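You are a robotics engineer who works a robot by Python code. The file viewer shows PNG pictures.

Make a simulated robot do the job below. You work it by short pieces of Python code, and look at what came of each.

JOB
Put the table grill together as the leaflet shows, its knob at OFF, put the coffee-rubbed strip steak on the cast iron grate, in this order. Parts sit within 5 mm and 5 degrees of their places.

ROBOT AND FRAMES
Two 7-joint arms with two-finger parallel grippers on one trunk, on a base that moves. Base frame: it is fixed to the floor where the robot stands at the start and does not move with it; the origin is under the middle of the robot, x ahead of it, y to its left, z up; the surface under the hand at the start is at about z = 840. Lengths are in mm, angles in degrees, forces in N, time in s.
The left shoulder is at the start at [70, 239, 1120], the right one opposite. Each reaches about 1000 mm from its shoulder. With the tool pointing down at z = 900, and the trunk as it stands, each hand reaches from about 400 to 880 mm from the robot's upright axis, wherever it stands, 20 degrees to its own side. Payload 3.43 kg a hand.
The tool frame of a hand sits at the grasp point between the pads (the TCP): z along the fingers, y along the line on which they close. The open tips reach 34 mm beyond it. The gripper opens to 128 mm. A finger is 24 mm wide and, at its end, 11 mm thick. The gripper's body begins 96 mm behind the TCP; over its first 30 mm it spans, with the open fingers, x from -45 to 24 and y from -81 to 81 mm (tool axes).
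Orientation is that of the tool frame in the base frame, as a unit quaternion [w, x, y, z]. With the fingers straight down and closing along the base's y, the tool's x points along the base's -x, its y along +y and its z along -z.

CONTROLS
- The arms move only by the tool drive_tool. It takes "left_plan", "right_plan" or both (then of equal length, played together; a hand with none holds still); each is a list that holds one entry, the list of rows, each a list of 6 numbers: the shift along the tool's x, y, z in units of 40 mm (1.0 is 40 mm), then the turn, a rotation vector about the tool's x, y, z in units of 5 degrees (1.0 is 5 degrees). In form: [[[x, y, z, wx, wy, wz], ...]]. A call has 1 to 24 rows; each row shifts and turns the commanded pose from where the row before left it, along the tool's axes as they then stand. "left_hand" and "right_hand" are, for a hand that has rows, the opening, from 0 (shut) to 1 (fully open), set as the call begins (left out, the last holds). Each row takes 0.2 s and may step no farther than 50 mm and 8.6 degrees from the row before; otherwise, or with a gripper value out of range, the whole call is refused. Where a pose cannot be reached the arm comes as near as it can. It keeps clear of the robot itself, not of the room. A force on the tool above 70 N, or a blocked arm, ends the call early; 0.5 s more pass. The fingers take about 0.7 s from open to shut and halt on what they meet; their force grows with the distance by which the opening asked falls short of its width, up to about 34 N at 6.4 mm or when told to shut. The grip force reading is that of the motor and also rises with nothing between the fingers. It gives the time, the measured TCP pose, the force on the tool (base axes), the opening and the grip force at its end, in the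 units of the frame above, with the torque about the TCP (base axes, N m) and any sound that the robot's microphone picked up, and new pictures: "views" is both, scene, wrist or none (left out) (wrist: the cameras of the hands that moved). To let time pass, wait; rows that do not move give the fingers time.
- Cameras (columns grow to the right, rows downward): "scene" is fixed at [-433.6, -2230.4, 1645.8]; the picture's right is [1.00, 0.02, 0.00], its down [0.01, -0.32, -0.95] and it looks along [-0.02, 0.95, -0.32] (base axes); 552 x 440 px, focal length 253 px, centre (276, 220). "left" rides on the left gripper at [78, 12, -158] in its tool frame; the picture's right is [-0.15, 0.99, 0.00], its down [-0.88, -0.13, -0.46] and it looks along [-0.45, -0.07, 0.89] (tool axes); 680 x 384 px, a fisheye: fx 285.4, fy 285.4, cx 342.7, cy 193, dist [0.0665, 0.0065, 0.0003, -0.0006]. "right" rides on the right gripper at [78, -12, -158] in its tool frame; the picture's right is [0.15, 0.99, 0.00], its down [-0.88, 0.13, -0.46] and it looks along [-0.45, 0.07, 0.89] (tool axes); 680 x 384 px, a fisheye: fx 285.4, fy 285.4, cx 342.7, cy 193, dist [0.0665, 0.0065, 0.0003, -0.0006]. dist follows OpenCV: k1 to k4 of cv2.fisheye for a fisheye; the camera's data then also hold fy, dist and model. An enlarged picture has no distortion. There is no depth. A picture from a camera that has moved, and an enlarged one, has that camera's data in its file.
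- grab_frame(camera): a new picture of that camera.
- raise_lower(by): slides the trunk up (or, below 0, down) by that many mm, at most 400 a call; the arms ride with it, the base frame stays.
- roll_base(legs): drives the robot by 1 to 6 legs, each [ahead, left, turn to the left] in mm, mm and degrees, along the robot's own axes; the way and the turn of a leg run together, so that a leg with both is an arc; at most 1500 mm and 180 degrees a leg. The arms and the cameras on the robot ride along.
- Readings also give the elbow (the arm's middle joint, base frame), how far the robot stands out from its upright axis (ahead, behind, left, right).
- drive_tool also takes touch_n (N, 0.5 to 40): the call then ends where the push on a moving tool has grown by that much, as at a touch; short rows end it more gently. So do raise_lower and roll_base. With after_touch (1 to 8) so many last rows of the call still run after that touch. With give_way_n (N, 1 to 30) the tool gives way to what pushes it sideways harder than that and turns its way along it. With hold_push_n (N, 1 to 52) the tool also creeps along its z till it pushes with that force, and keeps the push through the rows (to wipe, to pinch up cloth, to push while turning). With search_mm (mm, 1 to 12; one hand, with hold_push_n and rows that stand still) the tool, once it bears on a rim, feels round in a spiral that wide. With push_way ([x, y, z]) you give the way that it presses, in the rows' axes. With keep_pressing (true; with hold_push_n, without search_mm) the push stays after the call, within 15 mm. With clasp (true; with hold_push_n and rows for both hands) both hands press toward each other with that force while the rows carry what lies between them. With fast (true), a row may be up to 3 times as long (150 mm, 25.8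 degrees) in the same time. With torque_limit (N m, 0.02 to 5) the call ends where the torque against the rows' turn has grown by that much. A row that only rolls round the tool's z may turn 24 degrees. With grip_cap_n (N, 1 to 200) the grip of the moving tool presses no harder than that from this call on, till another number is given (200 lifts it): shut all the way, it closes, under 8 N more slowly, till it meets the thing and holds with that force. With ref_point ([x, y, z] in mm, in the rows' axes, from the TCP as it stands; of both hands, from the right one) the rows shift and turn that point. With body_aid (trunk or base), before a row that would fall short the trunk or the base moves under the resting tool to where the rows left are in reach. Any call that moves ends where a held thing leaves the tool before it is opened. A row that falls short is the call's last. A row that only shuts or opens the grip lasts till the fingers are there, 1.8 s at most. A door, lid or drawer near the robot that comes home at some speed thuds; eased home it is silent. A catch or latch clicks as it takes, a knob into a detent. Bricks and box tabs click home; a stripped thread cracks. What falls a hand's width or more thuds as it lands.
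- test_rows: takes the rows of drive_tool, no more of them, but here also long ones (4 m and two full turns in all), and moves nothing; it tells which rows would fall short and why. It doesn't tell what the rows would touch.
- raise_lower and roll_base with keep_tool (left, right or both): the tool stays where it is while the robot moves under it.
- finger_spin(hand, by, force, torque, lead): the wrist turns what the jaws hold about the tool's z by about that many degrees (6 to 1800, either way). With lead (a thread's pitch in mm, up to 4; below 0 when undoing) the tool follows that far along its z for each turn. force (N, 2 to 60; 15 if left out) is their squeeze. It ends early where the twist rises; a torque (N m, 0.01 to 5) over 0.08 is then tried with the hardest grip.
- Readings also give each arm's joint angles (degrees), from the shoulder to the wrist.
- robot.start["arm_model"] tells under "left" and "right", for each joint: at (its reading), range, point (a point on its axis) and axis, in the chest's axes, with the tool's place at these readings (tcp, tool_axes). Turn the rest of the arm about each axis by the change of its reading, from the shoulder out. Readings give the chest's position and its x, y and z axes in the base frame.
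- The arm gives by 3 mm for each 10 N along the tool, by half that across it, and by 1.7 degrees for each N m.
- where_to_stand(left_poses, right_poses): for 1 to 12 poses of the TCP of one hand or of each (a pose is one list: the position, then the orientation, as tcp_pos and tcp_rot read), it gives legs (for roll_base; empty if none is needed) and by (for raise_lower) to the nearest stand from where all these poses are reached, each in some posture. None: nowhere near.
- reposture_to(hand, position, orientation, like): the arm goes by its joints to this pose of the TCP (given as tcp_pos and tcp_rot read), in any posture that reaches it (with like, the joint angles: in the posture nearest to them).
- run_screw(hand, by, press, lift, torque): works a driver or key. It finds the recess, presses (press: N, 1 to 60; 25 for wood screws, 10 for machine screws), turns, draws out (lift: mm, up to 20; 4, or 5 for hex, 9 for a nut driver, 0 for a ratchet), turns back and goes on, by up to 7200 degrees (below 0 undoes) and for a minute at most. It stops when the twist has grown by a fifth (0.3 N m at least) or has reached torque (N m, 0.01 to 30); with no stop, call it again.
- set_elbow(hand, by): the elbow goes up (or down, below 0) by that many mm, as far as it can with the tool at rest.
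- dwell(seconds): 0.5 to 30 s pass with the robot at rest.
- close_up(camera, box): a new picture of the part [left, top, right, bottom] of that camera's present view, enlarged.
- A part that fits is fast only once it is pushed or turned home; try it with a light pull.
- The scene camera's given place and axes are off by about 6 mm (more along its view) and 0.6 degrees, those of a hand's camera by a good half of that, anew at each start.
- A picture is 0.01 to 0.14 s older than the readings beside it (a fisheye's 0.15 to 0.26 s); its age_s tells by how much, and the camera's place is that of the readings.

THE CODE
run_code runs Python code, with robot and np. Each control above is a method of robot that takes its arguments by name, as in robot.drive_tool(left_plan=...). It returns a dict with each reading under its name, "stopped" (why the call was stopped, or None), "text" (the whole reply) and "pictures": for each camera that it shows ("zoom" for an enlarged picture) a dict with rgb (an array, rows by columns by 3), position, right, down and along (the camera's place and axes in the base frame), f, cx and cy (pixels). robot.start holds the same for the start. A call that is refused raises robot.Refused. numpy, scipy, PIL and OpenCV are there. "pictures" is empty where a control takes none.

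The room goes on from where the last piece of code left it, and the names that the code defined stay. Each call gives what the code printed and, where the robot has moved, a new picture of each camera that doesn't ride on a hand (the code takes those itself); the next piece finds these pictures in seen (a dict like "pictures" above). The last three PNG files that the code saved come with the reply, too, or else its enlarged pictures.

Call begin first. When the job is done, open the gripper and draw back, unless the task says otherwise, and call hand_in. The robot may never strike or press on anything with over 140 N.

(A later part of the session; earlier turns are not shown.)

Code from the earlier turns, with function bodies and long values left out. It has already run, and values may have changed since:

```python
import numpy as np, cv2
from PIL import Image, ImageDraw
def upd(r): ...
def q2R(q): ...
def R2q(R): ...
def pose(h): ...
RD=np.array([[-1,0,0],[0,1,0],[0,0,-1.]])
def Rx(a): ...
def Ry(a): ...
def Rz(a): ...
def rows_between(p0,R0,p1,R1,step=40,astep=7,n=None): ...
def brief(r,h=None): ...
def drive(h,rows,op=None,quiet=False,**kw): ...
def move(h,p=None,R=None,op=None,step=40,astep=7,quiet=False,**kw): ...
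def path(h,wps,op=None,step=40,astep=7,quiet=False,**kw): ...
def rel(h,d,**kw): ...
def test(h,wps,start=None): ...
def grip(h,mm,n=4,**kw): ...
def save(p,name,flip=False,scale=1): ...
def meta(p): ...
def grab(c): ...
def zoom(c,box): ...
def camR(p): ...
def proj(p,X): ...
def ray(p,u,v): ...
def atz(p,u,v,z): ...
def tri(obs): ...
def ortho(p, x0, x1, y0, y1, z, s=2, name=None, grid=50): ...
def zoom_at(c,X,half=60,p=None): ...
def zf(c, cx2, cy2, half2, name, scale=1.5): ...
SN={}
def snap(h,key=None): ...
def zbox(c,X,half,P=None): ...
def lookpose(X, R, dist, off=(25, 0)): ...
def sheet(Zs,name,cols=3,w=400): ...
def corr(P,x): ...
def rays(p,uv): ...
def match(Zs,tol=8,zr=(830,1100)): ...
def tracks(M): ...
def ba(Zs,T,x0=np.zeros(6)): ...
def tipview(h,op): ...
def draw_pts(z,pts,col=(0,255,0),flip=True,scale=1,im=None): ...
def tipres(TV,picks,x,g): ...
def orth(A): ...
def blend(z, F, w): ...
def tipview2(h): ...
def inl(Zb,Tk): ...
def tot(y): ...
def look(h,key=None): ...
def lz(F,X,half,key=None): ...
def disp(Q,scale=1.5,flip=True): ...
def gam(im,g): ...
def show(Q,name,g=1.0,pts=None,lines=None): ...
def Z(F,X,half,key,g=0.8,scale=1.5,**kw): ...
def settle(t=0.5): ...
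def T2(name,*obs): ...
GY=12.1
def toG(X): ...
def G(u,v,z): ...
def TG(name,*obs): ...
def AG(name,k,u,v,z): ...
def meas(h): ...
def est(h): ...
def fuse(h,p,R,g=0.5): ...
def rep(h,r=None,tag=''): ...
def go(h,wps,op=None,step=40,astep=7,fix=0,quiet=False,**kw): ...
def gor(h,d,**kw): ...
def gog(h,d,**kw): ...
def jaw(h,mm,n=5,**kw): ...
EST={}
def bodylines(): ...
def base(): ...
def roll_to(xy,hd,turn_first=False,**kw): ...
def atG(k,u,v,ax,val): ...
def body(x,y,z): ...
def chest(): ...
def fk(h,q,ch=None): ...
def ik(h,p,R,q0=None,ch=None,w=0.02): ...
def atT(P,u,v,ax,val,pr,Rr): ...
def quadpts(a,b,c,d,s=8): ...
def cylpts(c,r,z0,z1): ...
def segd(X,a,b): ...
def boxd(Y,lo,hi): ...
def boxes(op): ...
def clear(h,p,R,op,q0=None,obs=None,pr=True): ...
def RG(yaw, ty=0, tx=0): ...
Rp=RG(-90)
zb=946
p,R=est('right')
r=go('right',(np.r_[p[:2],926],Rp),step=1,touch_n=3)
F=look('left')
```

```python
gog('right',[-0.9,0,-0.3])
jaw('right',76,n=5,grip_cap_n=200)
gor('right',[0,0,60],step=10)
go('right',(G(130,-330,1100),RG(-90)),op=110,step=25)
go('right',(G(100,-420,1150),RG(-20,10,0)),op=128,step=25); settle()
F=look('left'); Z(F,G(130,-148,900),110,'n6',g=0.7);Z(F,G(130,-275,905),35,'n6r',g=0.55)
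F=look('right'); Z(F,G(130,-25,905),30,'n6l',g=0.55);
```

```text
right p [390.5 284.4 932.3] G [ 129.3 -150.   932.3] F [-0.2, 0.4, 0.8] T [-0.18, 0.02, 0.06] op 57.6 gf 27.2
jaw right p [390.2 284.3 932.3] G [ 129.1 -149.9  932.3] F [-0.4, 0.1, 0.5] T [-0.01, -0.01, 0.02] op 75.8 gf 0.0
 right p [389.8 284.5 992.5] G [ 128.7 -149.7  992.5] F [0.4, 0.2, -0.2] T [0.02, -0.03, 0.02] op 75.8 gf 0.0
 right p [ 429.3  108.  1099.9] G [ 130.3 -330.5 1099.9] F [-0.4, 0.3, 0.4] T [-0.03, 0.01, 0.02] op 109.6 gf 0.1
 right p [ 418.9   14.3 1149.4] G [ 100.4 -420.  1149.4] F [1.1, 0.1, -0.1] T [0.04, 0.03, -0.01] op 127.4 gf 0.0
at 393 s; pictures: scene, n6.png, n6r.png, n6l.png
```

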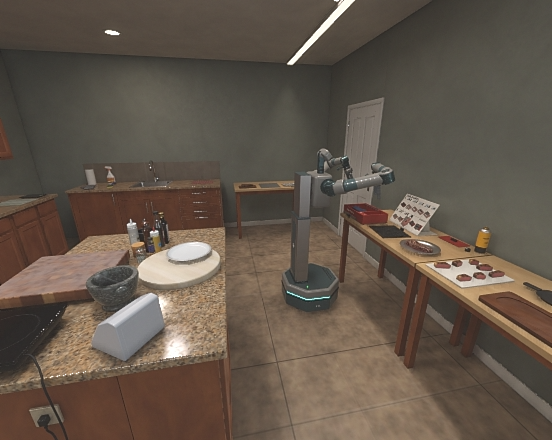

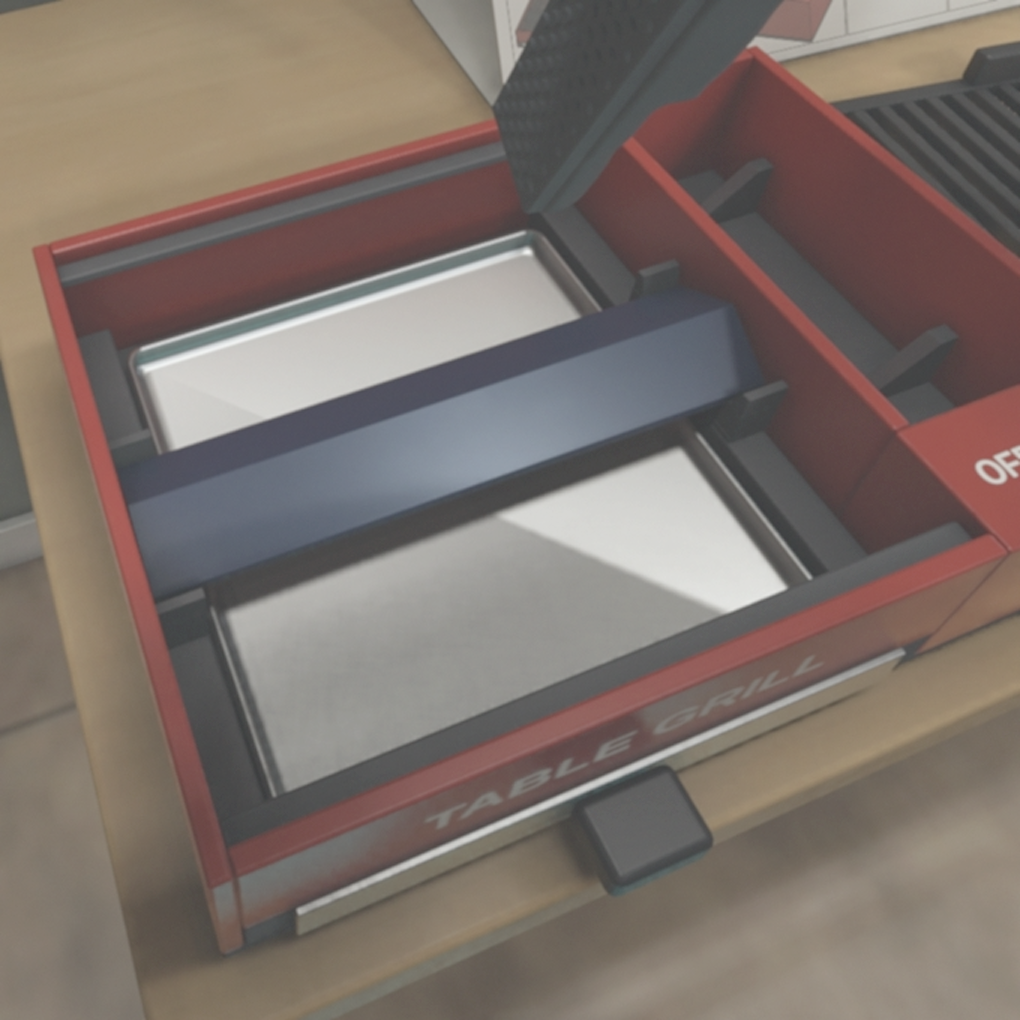

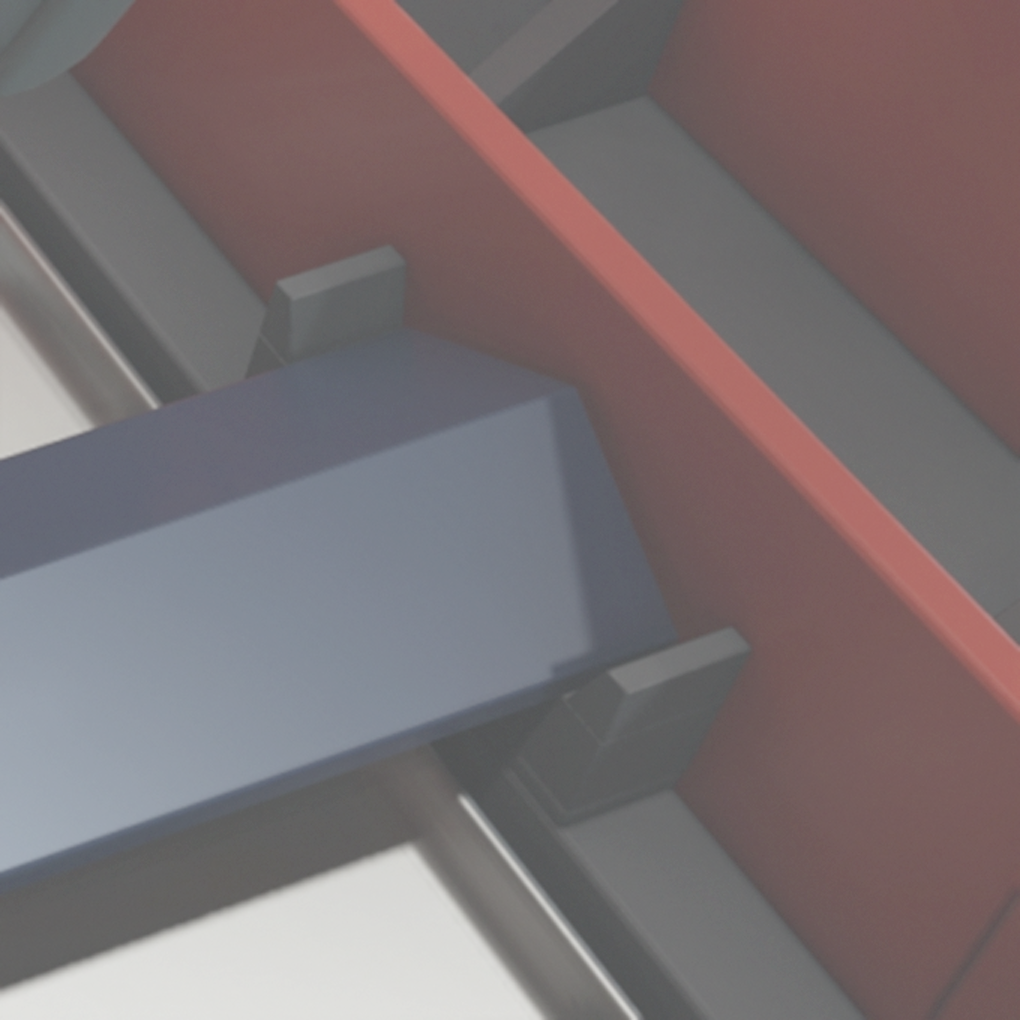

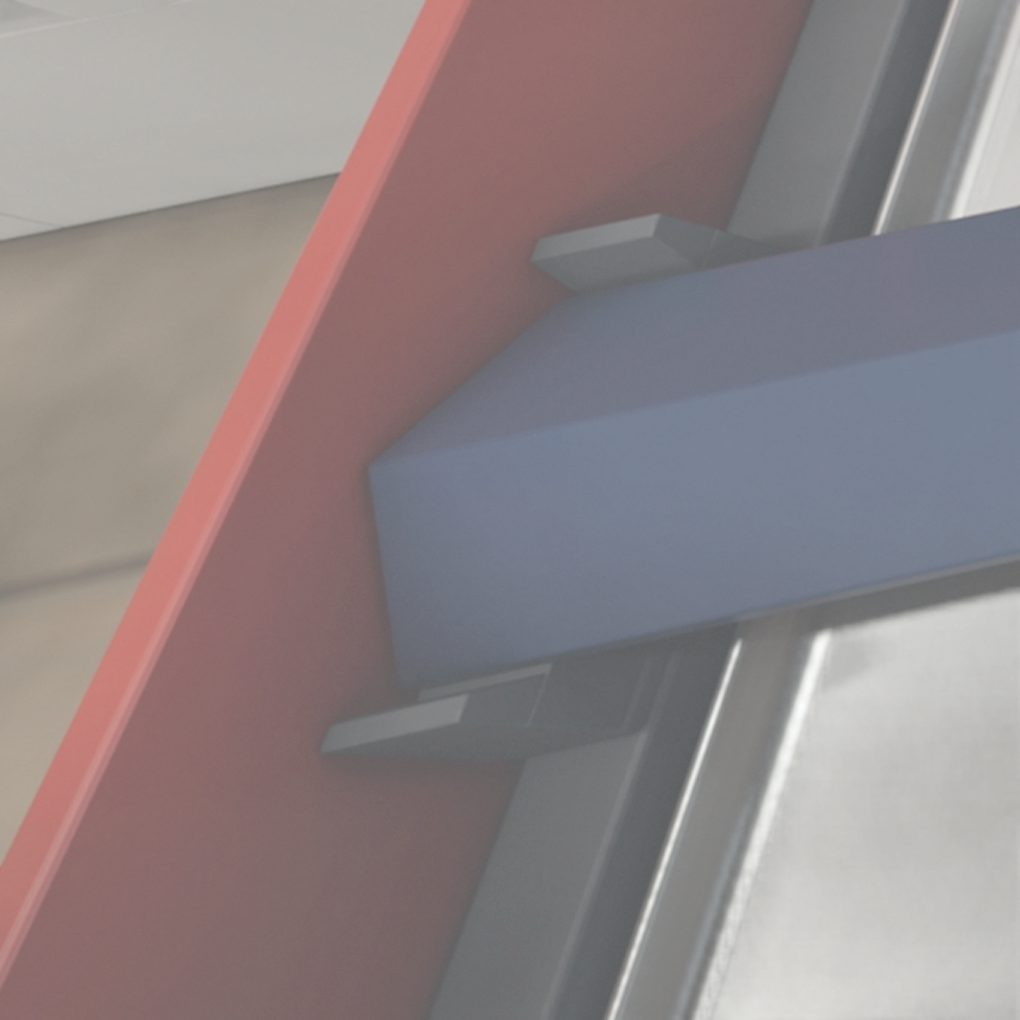

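```python
go('left',(G(60,-30,1190),RG(0,0,0)))
go('right',(G(60,-420,1190),RG(0,0,0)))
roll_to(G(-430,-600,0),GY)
go('left',(G(80,-470,1130),RG(0,0,0))); go('right',(G(100,-740,1130),RG(0,0,0))); settle()
F=look('left'); Z(F,G(150,-600,850),135,'q1',g=0.6)
F=look('right'); Z(F,G(150,-600,850),135,'q2',g=0.6);
```

```text
left p [ 297.4  386.1 1190.6] G [  59.6  -30.9 1190.6] F [0.0, -0.1, -0.6] T [-0.03, 0.01, 0.03] op 128.1 gf 0.0
 right p [ 379.8    5.3 1190.2] G [  60.4 -420.6 1190.2] F [0.5, -0.2, 0.6] T [0.01, -0.01, 0.01] op 127.4 gf 0.1
base [ -59.9 -273.4   11.8] G [-427.98 -600.92    0.  ]
 left p [ 373.5   25.2 1191.8] G [  58.3 -399.8 1191.8] F [0.4, 0.4, 0.0] T [0.01, -0.05, -0.01] op 128.1 gf 0.0
 right p [ 456.5 -356.1 1189.8] G [  59.6 -790.  1189.8] F [0.1, 0.2, -0.2] T [0.01, -0.02, -0.01] op 127.4 gf 0.1
 left p [ 409.4  -37.7 1129.3] G [  80.3 -468.8 1129.3] F [0.4, -0.6, 0.7] T [0.01, -0.02, -0.01] op 128.1 gf 0.0
 right p [ 485.7 -297.3 1130.4] G [ 100.5 -738.7 1130.4] F [0.1, 0.2, 0.1] T [0.03, 0.0, 0.0] op 127.4 gf 0.0
at 403 s; pictures: scene, q1.png, q2.png
```

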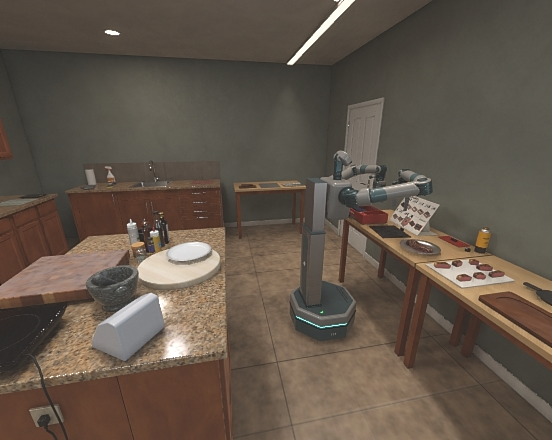

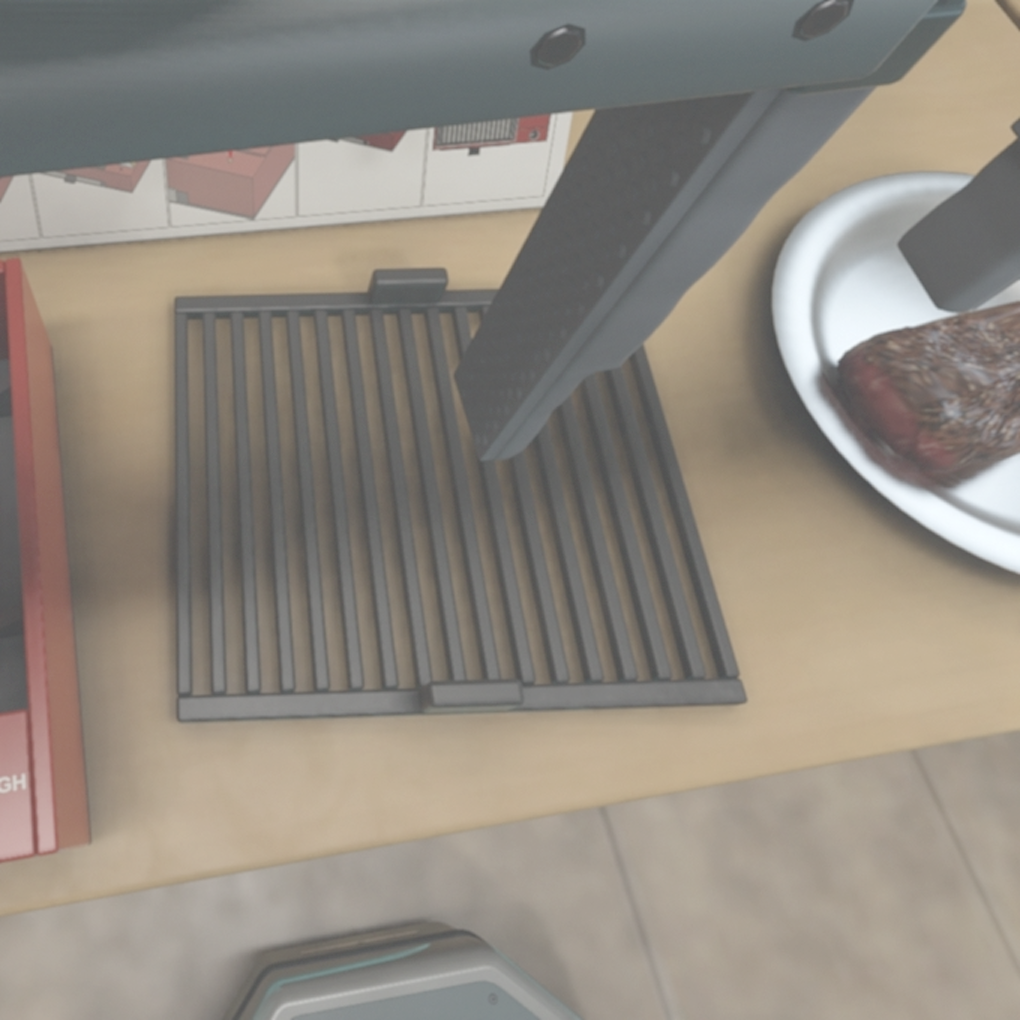

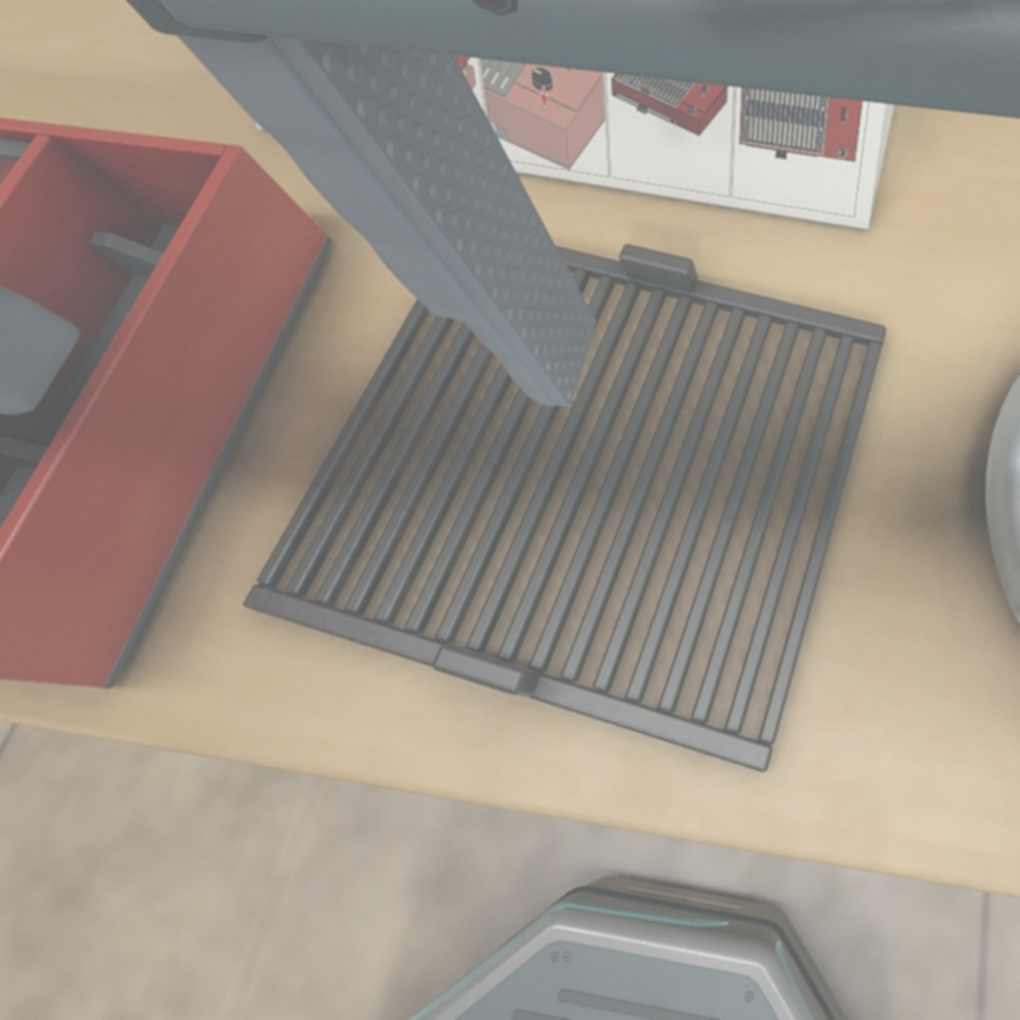

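```python
TG('FL',('q1',178,721),('q2',243,604));TG('FR',('q1',746,701),('q2',766,772))
for k,u,v in [('q1',178,721),('q1',746,701),('q1',175,297),('q2',243,604),('q2',766,772),('q2',886,327)]: AG('corner',k,u,v,849)
Fl=look('left');Fr=look('right')
ims=[]
for key,F,X in [('ql_f',Fl,G(37,-592,862)),('qr_f',Fr,G(37,-592,862)),('ql_b',Fl,G(262,-618,862)),('qr_b',Fr,G(262,-618,862))]:
    SN[key]=disp(lz(F,X,30),1.0); ims.append(Image.fromarray(gam(SN[key]['rgb'],0.6)))
im=Image.new('RGB',(1360,1360))
for i,a in enumerate(ims): im.paste(a,((i%2)*680,(i//2)*680))
im.save('a.png')
```

```text
FL [  46.1 -446.4  850.4] [0.46, 0.46]
FR [  12.7 -719.2  846.9] [0.07, 0.07]
corner [  45.8 -446.3  849. ]
corner [  12.6 -718.1  849. ]
corner [ 282.4 -475.9  849. ]
corner [  46.6 -445.3  849. ]
corner [  12.8 -719.3  849. ]
corner [ 249.8 -747.8  849. ]
at 403 s; pictures: a.png
```

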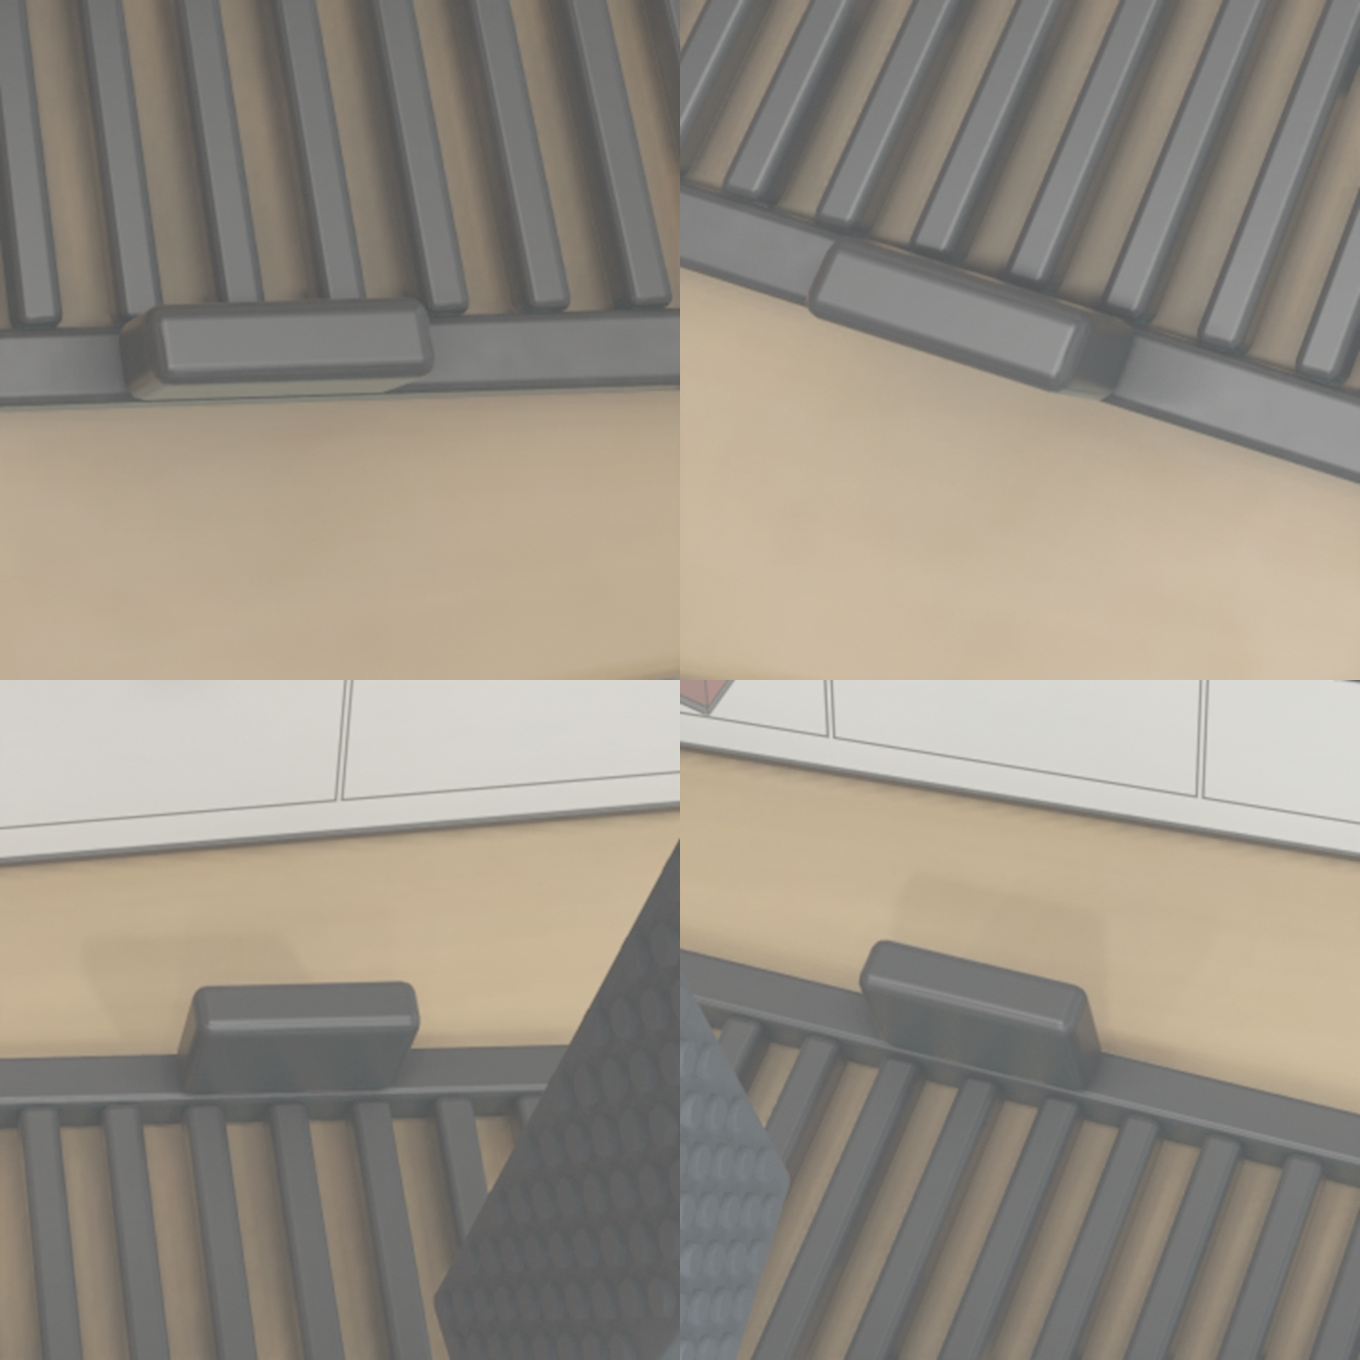

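```python
f1=TG('front tab FL',('ql_f',167,370),('qr_f',818-680,308));f2=TG('front tab FR',('ql_f',421,362),('qr_f',1054-680,376))
f3=TG('front tab BL',('ql_f',163,317),('qr_f',839-680,256));f4=TG('front tab BR',('ql_f',412,311),('qr_f',1075-680,324))
b1=TG('back tab FL',('ql_b',207,1024-680),('qr_b',868-680,979-680));b2=TG('back tab FR',('ql_b',411,1020-680),('qr_b',1069-680,1024-680))
gc=[G(46.1,-445.9,0),G(12.7,-718.7,0),G(249.8,-747.8,0),G(282.4,-475.9,0)]
gcen=np.mean(gc,0); d=gc[0]+gc[3]-gc[1]-gc[2]; gyaw=np.degrees(np.arctan2(d[1],d[0]))-90; print(toG(gcen),gyaw-GY,np.linalg.norm(gc[0]-gc[1]),np.linalg.norm(gc[0]-gc[3]))
for X in (f1,f2,f3,f4,b1,b2): print(Rz(-gyaw)@(X-gcen))
```

```text
front tab FL [  33.  -562.7  873.4] [0.42, 0.42]
front tab FR [  28.7 -601.2  873.9] [0.16, 0.16]
front tab BL [  40.5 -563.8  874.7] [0.42, 0.42]
front tab BR [  36.1 -602.1  874. ] [0.17, 0.17]
back tab FL [ 259.7 -590.5  874.6] [0.37, 0.37]
back tab FR [ 255.8 -630.4  873.4] [0.75, 0.75]
[ 147.75 -597.07    0.  ] -6.908714022239144 274.83704262708125 238.1967464093496
[-118.03   20.35  873.38]
[-117.68  -18.44  873.93]
[-110.5    20.16  874.69]
[-110.27  -18.44  874.05]
[110.35  20.   874.63]
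[111.31 -20.03 873.35]
at 403 s; pictures: none, as the robot has not moved
```

```python
gb=gcen+Rz(gyaw)@np.array([113.6,0.3,0]); gf=gcen+Rz(gyaw)@np.array([-113.6,0.6,0])
RLg=Rz(gyaw+90)@RD; RRg=Rz(gyaw-90)@RD
def armdist(qL,qR):
    a=fk('left',qL);b=fk('right',qR)
    def samp(f):
        P=list(f[2][[1,3,5]])+[f[0]]; return np.vstack([np.linspace(P[i],P[i+1],15) for i in range(3)])
    A,B=samp(a),samp(b); return np.min(np.linalg.norm(A[:,None]-B[None],axis=2))
for dz in (0,140):
    qL,_=clear('left',gb+[0,0,885.5+dz],RLg,34,[90,30,-100,90,-80,80,-50]);qR,_=clear('right',gf+[0,0,885.5+dz],RRg,34,[90,30,-100,110,-80,80,-20]); print(armdist(qL,qR))
test('left',[(gb+[0,0,1130],RLg),(gb+[0,0,885],RLg)])
test('right',[(gf+[0,0,1130]+Rz(GY)@np.array([0,-150,0]),RRg)])
```

```text
[ 261. -610.  886.] ikerr 0.0 [88, 7, -103, 67, -87, 77, -37] {'leaf': ('tip-', 35), 'strut': ('tip-', 60), 'can': ('cam', 418), 'grill': ('body', 163), 'plate': ('cam', 209), 'wall': ('body', 299), 'table': ('tip+', np.float64(11.5))}
[  35. -583.  886.] ikerr 0.0 [86, 14, -102, 113, -99, 79, 17] {'leaf': ('body', 259), 'strut': ('body', 278), 'can': ('upper', 443), 'grill': ('cam', 120), 'plate': ('body', 236), 'wall': ('body', 527), 'table': ('tip+', np.float64(11.5))}
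171.28603489242113
[ 261. -610. 1026.] ikerr 0.0 [98, 8, -99, 69, -79, 86, -37] {'leaf': ('tip-', 103), 'strut': ('tip-', 106), 'can': ('cam', 440), 'grill': ('tip+', 202), 'plate': ('tip+', 254), 'wall': ('body', 299), 'table': ('tip+', np.float64(151.5))}
[  35. -583. 1026.] ikerr 0.0 [102, 15, -97, 115, -81, 82, 16] {'leaf': ('tip+', 299), 'strut': ('tip+', 318), 'can': ('upper', 495), 'grill': ('tip-', 176), 'plate': ('tip+', 282), 'wall': ('body', 527), 'table': ('tip+', np.float64(151.5))}
168.7543303622646
5 rows: every row is in reach
4 rows: every row is in reach
at 403 s; pictures: scene
```

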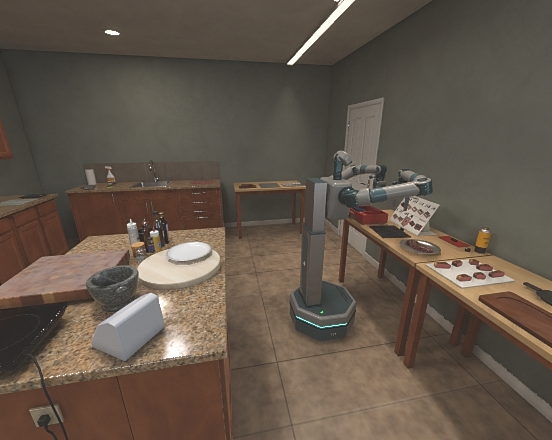

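```python
go('right',(G(35,-790,1080),RRg),op=36,step=30)
go('left',[(G(240,-520,1100),RLg),(gb+[0,0,1000],RLg),(gb+[0,0,925],RLg)],op=36,step=25,fix=2)
go('right',[(gf+[0,0,1000],RRg),(gf+[0,0,925],RRg)],step=25,fix=2); settle()
def tabpts(c): return [c+Rz(gyaw)@np.array([a,b,874]) for a in (-4,4) for b in (-20,20)]
F=look('left'); Z(F,gb+[0,0,875],60,'q3',g=0.6,pts=tabpts(gb))
F=look('right'); Z(F,gf+[0,0,875],60,'q4',g=0.6,pts=tabpts(gf));
```

```text
right p [ 432.  -361.5 1079.9] G [  34.5 -790.2 1079.9] F [0.9, -0.3, 1.5] T [0.01, 0.0, 0.01] op 36.1 gf 0.1
 left p [ 614.9 -138.3  925. ] G [ 260.1 -610.2  925. ] F [0.2, 0.2, -0.2] T [0.01, 0.01, 0.02] op 36.4 gf 0.0
 right p [ 389.  -158.7  924.3] G [  35.  -582.9  924.3] F [0.3, -0.6, -0.2] T [0.01, 0.02, -0.02] op 36.1 gf 0.1
at 416 s; pictures: scene, q3.png, q4.png
```

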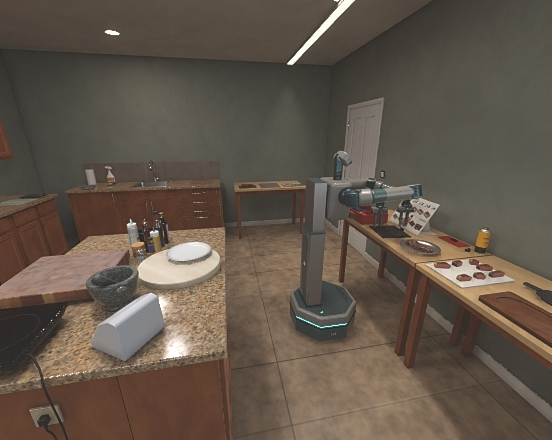

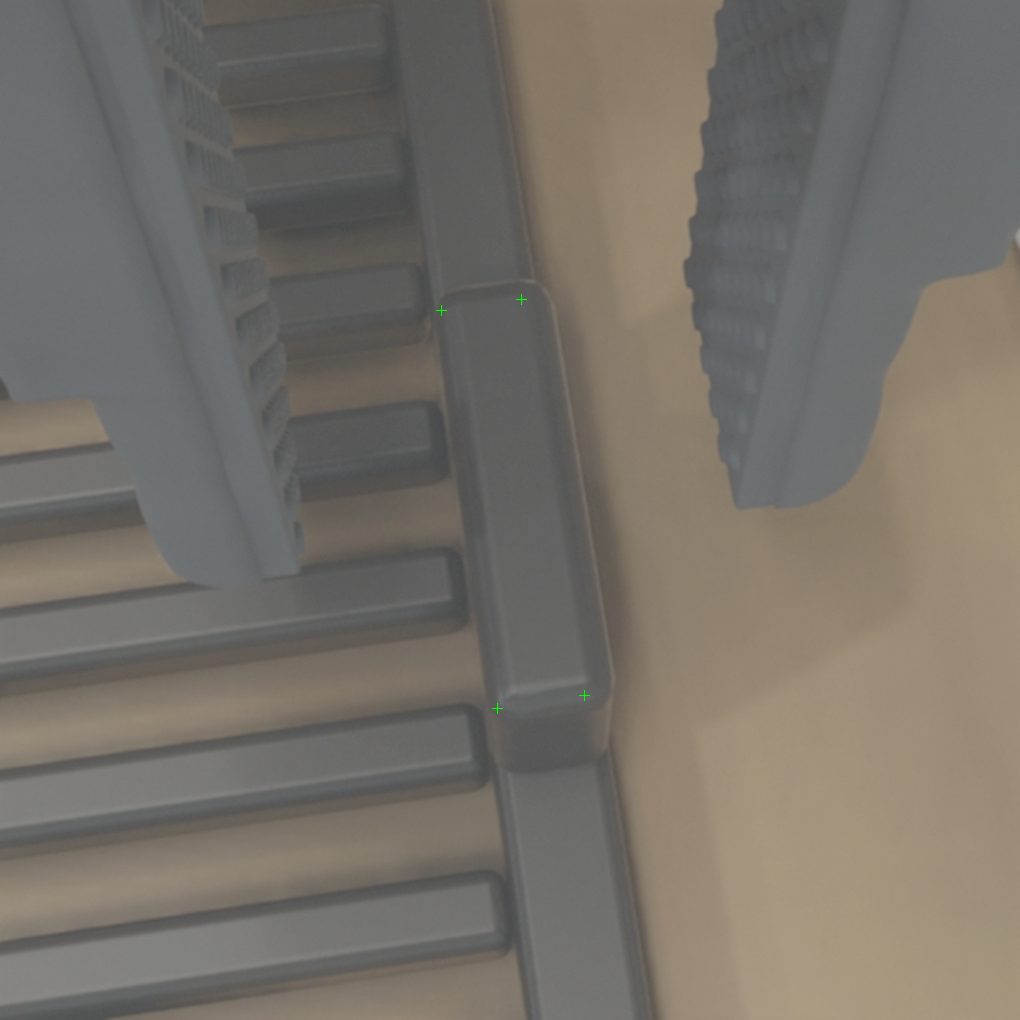

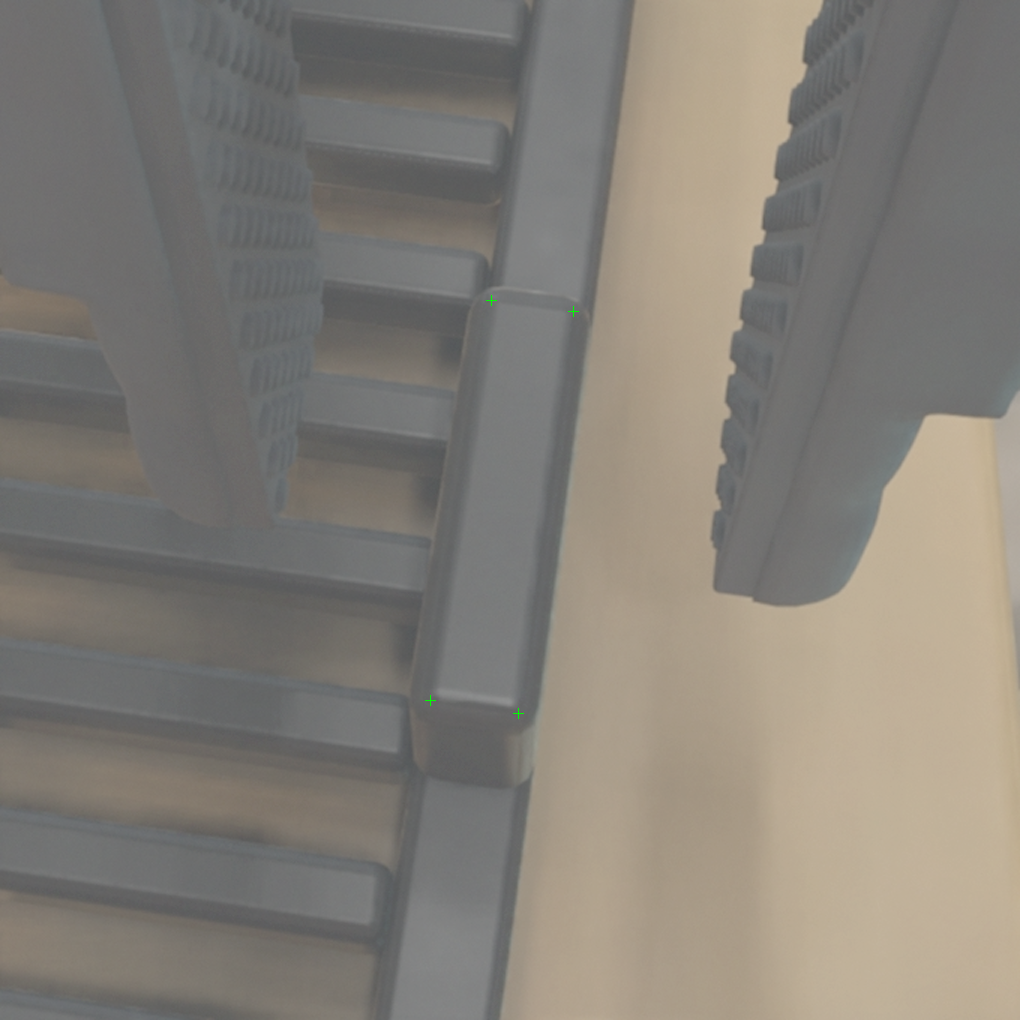

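```python
def both(d=(0,0,0),yaw=0,c=None,n=None,step=10,**kw):
    d=np.array(d,float); E={h:est(h) for h in ('left','right')}
    if c is None: c=(E['left'][0]+E['right'][0])/2
    if n is None: n=int(max(1,np.ceil(np.linalg.norm(d)/step),np.ceil(abs(yaw)/1.5)))
    assert n<=24
    a={};T={}
    for h,(p,R) in E.items():
        rows=[];pp,RR=p,R
        for i in range(1,n+1):
            Rr=Rz(yaw*i/n); p1=c+Rr@(p-c)+d*i/n; R1=Rr@R
            rows+=rows_between(pp,RR,p1,R1,n=1); pp,RR=p1,R1
        a[h+'_plan']=[rows]; T[h]=(pp,RR)
    a.update(kw); r=upd(robot.drive_tool(**a))
    for h in E:
        if r['stopped']: EST[h]=None
        else: fuse(h,*T[h],0.4)
    rep('left');rep('right',r); return r
def jaw2(mm,n=6,**kw):
    z=[[[0]*6]*n]; r=upd(robot.drive_tool(left_plan=z,right_plan=z,left_hand=mm/128,right_hand=mm/128,**kw))
    for h in ('left','right'): fuse(h,*est(h),0.3)
    rep('left');rep('right',r); return r
gb2=gb+Rz(gyaw)@np.array([0.8,0,0])
go('left',(gb2+[0,0,886.5],RLg),step=5,touch_n=3); go('right',(gf+[0,0,886.5],RRg),step=5,touch_n=3)
jaw2(0,grip_cap_n=200)
E0={h:est(h) for h in ('left','right')}
both([0,0,15],step=2.5); r=settle(1); rep('left');rep('right',r)
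z=zoom('scene',[360,195,430,251]);save(z,'b.png',scale=2)
```

```text
left p [ 616.2 -138.   886.2] G [ 261.5 -610.3  886.2] F [0.4, -0.5, -0.7] T [0.01, 0.0, 0.03] op 36.4 gf 0.0
 right p [ 388.3 -158.6  885.9] G [  34.3 -582.6  885.9] F [-0.5, 0.2, 0.6] T [0.0, 0.01, 0.02] op 36.1 gf 0.2
 left p [ 615.9 -138.1  885.9] G [ 261.2 -610.3  885.9] F [-3.1, 0.4, 0.5] T [0.0, -0.07, -0.1] op 11.9 gf 33.8
 right p [ 388.4 -158.5  885.6] G [  34.4 -582.5  885.6] F [2.4, -1.1, 0.5] T [0.09, 0.01, -0.05] op 11.9 gf 33.7
 left p [ 614.8 -138.9  896.4] G [ 259.9 -610.8  896.4] F [-3.8, -1.0, -7.6] T [-0.01, -0.1, 0.03] op 11.9 gf 34.7
 right p [ 388.  -158.8  896.5] G [  34.  -582.8  896.5] F [4.0, -0.6, -6.6] T [0.05, -0.02, -0.03] op 11.9 gf 35.0
 left p [ 614.8 -138.9  896.4] G [ 259.9 -610.8  896.4] F [-4.0, -0.2, -7.2] T [-0.01, -0.04, 0.01] op 11.9 gf 34.4
 right p [ 388.  -158.8  896.5] G [  34.  -582.8  896.5] F [4.9, 0.6, -7.3] T [0.0, -0.02, -0.03] op 11.9 gf 34.3
at 424 s; pictures: scene, b.png
```

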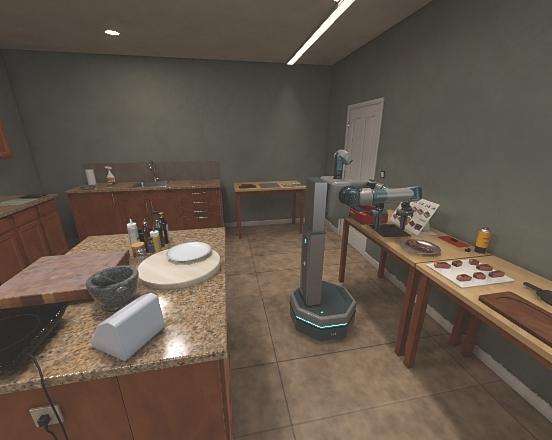

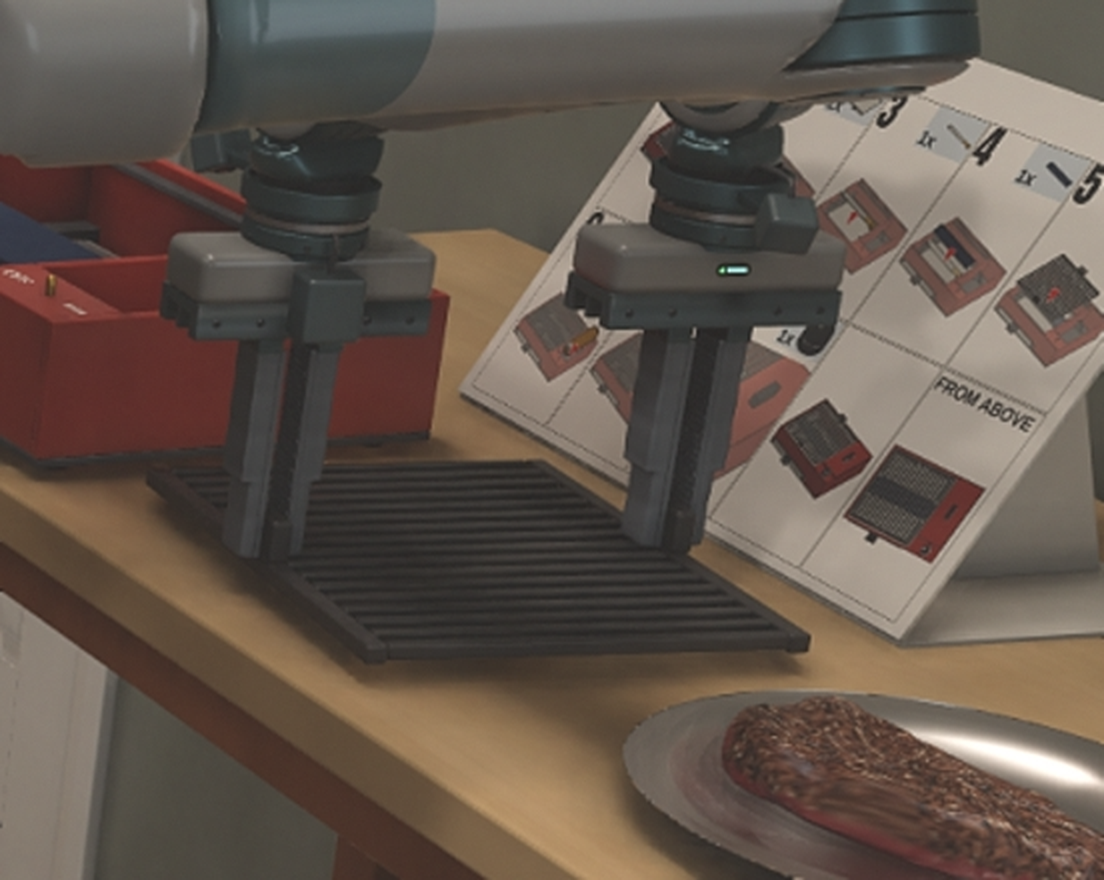

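```python
GT_={h:(E0[h][1].T@(gcen+[0,0,840]-E0[h][0]),E0[h][1].T@Rz(gyaw)) for h in E0}
def gratepose(meas_=False):
    ps=[];ys=[]
    E={h:(meas(h) if meas_ else est(h)) for h in GT_}
    for h in GT_:
        p,R=E[h]; ps.append(p+R@GT_[h][0])
    d0=E0['left'][0]-E0['right'][0]; d=E['left'][0]-E['right'][0]
    yaw=gyaw+np.degrees(np.arctan2(d[1],d[0])-np.arctan2(d0[1],d0[0]))
    c=np.mean(ps,0); print('grate bottom centre',toG(c),'yaw',round(yaw-GY,2),'ends',toG(ps[0]),toG(ps[1])); return c,yaw
both([0,0,120],step=12)
both(Rz(GY)@np.array([-17,0,0]),yaw=GY-gyaw,n=8)
c,y=gratepose()
r=upd(robot.roll_base(legs=[[0,float(-149.5-toG(c)[1]),0]])); EST.clear(); print(base()); settle(); rep('left');rep('right',r)
c,y=gratepose()
```

```text
left p [ 614.9 -138.7 1016.6] G [ 260.1 -610.7 1016.6] F [-3.3, -1.0, -8.3] T [0.12, 0.01, 0.14] op 11.9 gf 34.1
 right p [ 388.1 -159.  1016.6] G [  34.1 -583.  1016.6] F [3.2, 0.5, -7.6] T [-0.1, -0.02, -0.02] op 11.9 gf 34.4
 left p [ 596.4 -128.6 1017.1] G [ 244.1 -597.  1017.1] F [-6.1, -1.3, -5.7] T [-0.04, 0.08, -0.04] op 11.9 gf 34.4
 right p [ 373.3 -176.  1017. ] G [  16.  -596.5 1017. ] F [6.0, 1.5, -7.5] T [0.03, 0.15, -0.11] op 11.9 gf 33.9
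grate bottom centre [ 130.06 -597.4   971.42] yaw -0.02 ends [ 129.85 -597.31  971.45] [ 130.27 -597.49  971.39]
[-157.4  169.4   12.1]
 left p [ 501.7  316.4 1013.9] G [ 244.8 -142.  1013.9] F [-0.7, 1.2, -7.1] T [0.0, 0.06, -0.01] op 11.9 gf 33.9
 right p [ 279.1  268.8 1014.9] G [  17.1 -141.8 1014.9] F [1.2, 0.2, -7.7] T [-0.05, 0.0, 0.04] op 11.9 gf 33.7
grate bottom centre [ 130.89 -142.49  968.78] yaw 0.05 ends [ 130.45 -142.36  968.4 ] [ 131.32 -142.62  969.16]
at 432 s; pictures: scene
```

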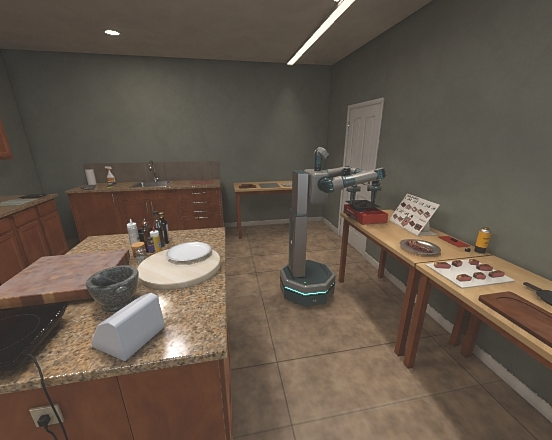

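```python
both(Rz(GY)@np.array([-0.7,-6.8,-26]),step=5); settle(); c,y=gratepose()
def gratelines(c,y,dz=9): 
    P=[c+Rz(y)@np.array([a,b,dz]) for a,b in [(-119,137.5),(119,137.5),(119,-137.5),(-119,-137.5),(-119,137.5)]]; return [P]
Fl=look('left');Fr=look('right')
show(disp(Fl,2),'l.png',g=0.7); show(disp(Fr,2),'r.png',g=0.7)
```

```text
left p [502.2 309.4 989.2] G [ 243.8 -149.   989.2] F [1.9, 0.4, -7.0] T [0.0, -0.03, -0.01] op 11.9 gf 34.0
 right p [280.  261.9 990. ] G [  16.6 -148.7  990. ] F [-1.9, -0.5, -6.7] T [-0.03, -0.01, 0.03] op 11.9 gf 34.4
grate bottom centre [ 130.16 -149.4   943.97] yaw 0.03 ends [ 129.5  -149.3   943.58] [ 130.82 -149.49  944.36]
at 435 s; pictures: scene, l.png, r.png
```

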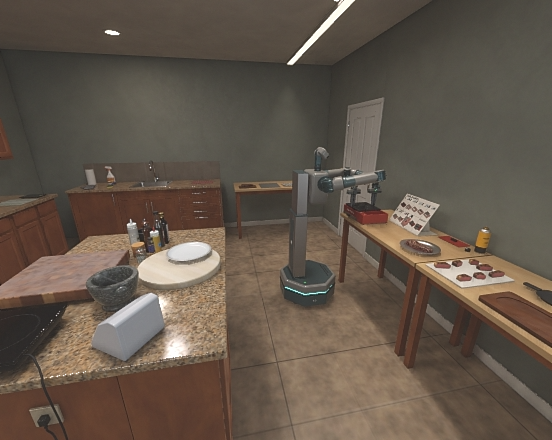

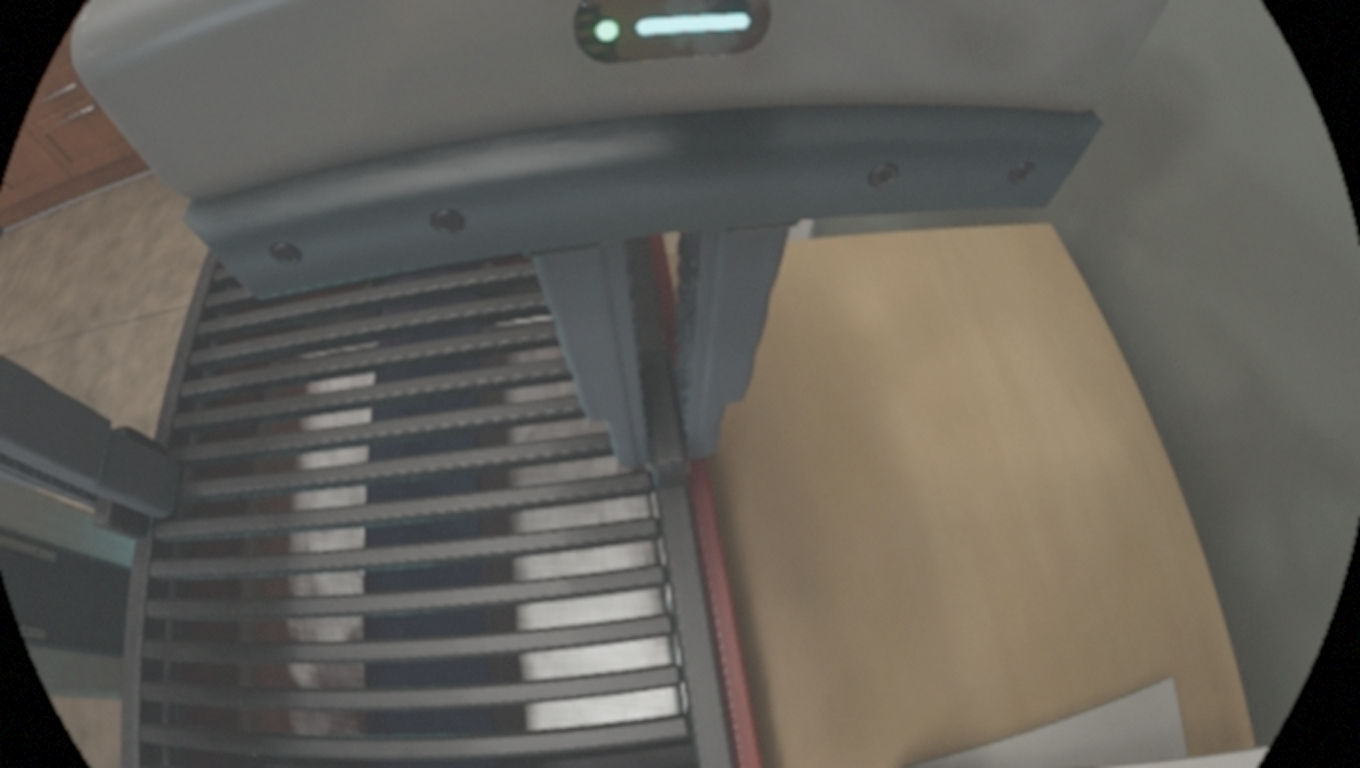

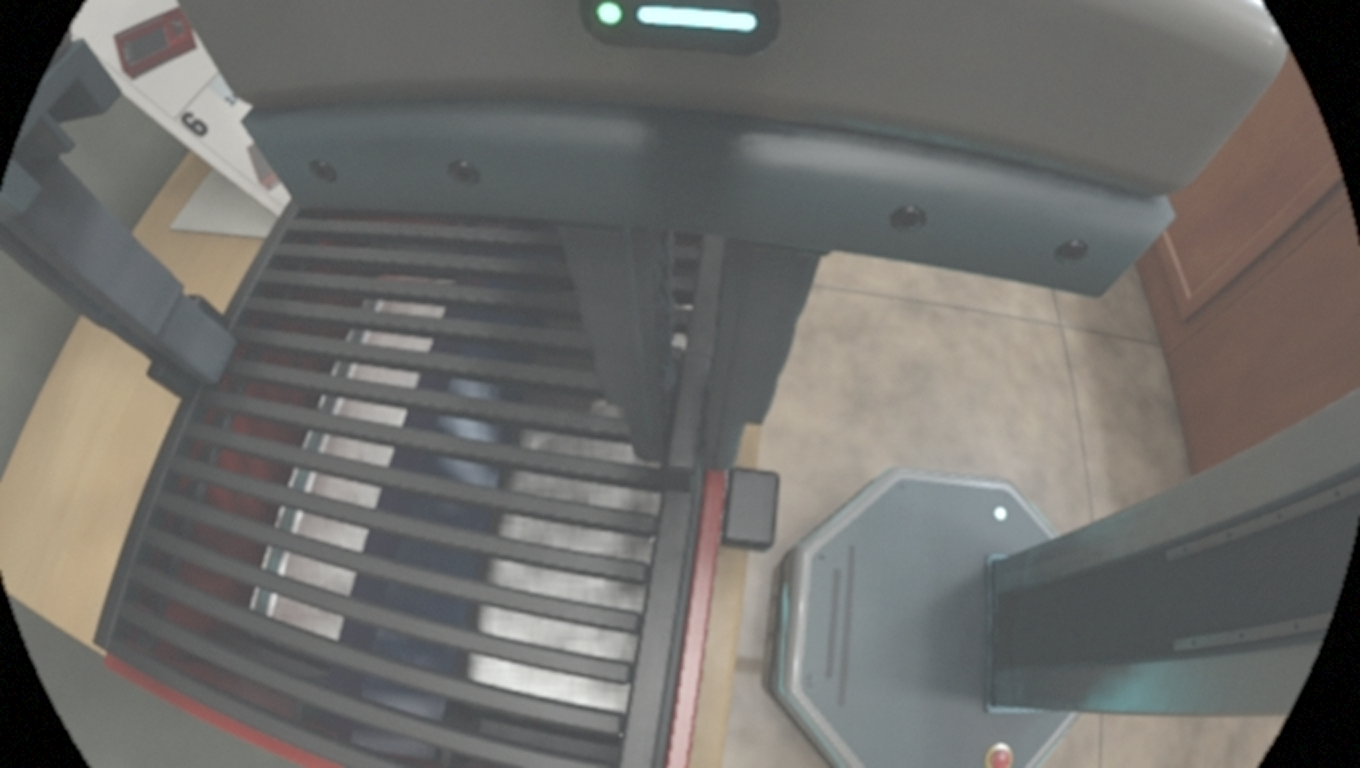

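```python
Z(Fr,G(200,-12,945),40,'q5',g=0.6);Z(Fl,G(250,-230,945),30,'q6',g=0.6);Z(Fr,G(10,-70,945),30,'q7',g=0.6);
```

```text
at 435 s; pictures: q5.png, q6.png, q7.png
```

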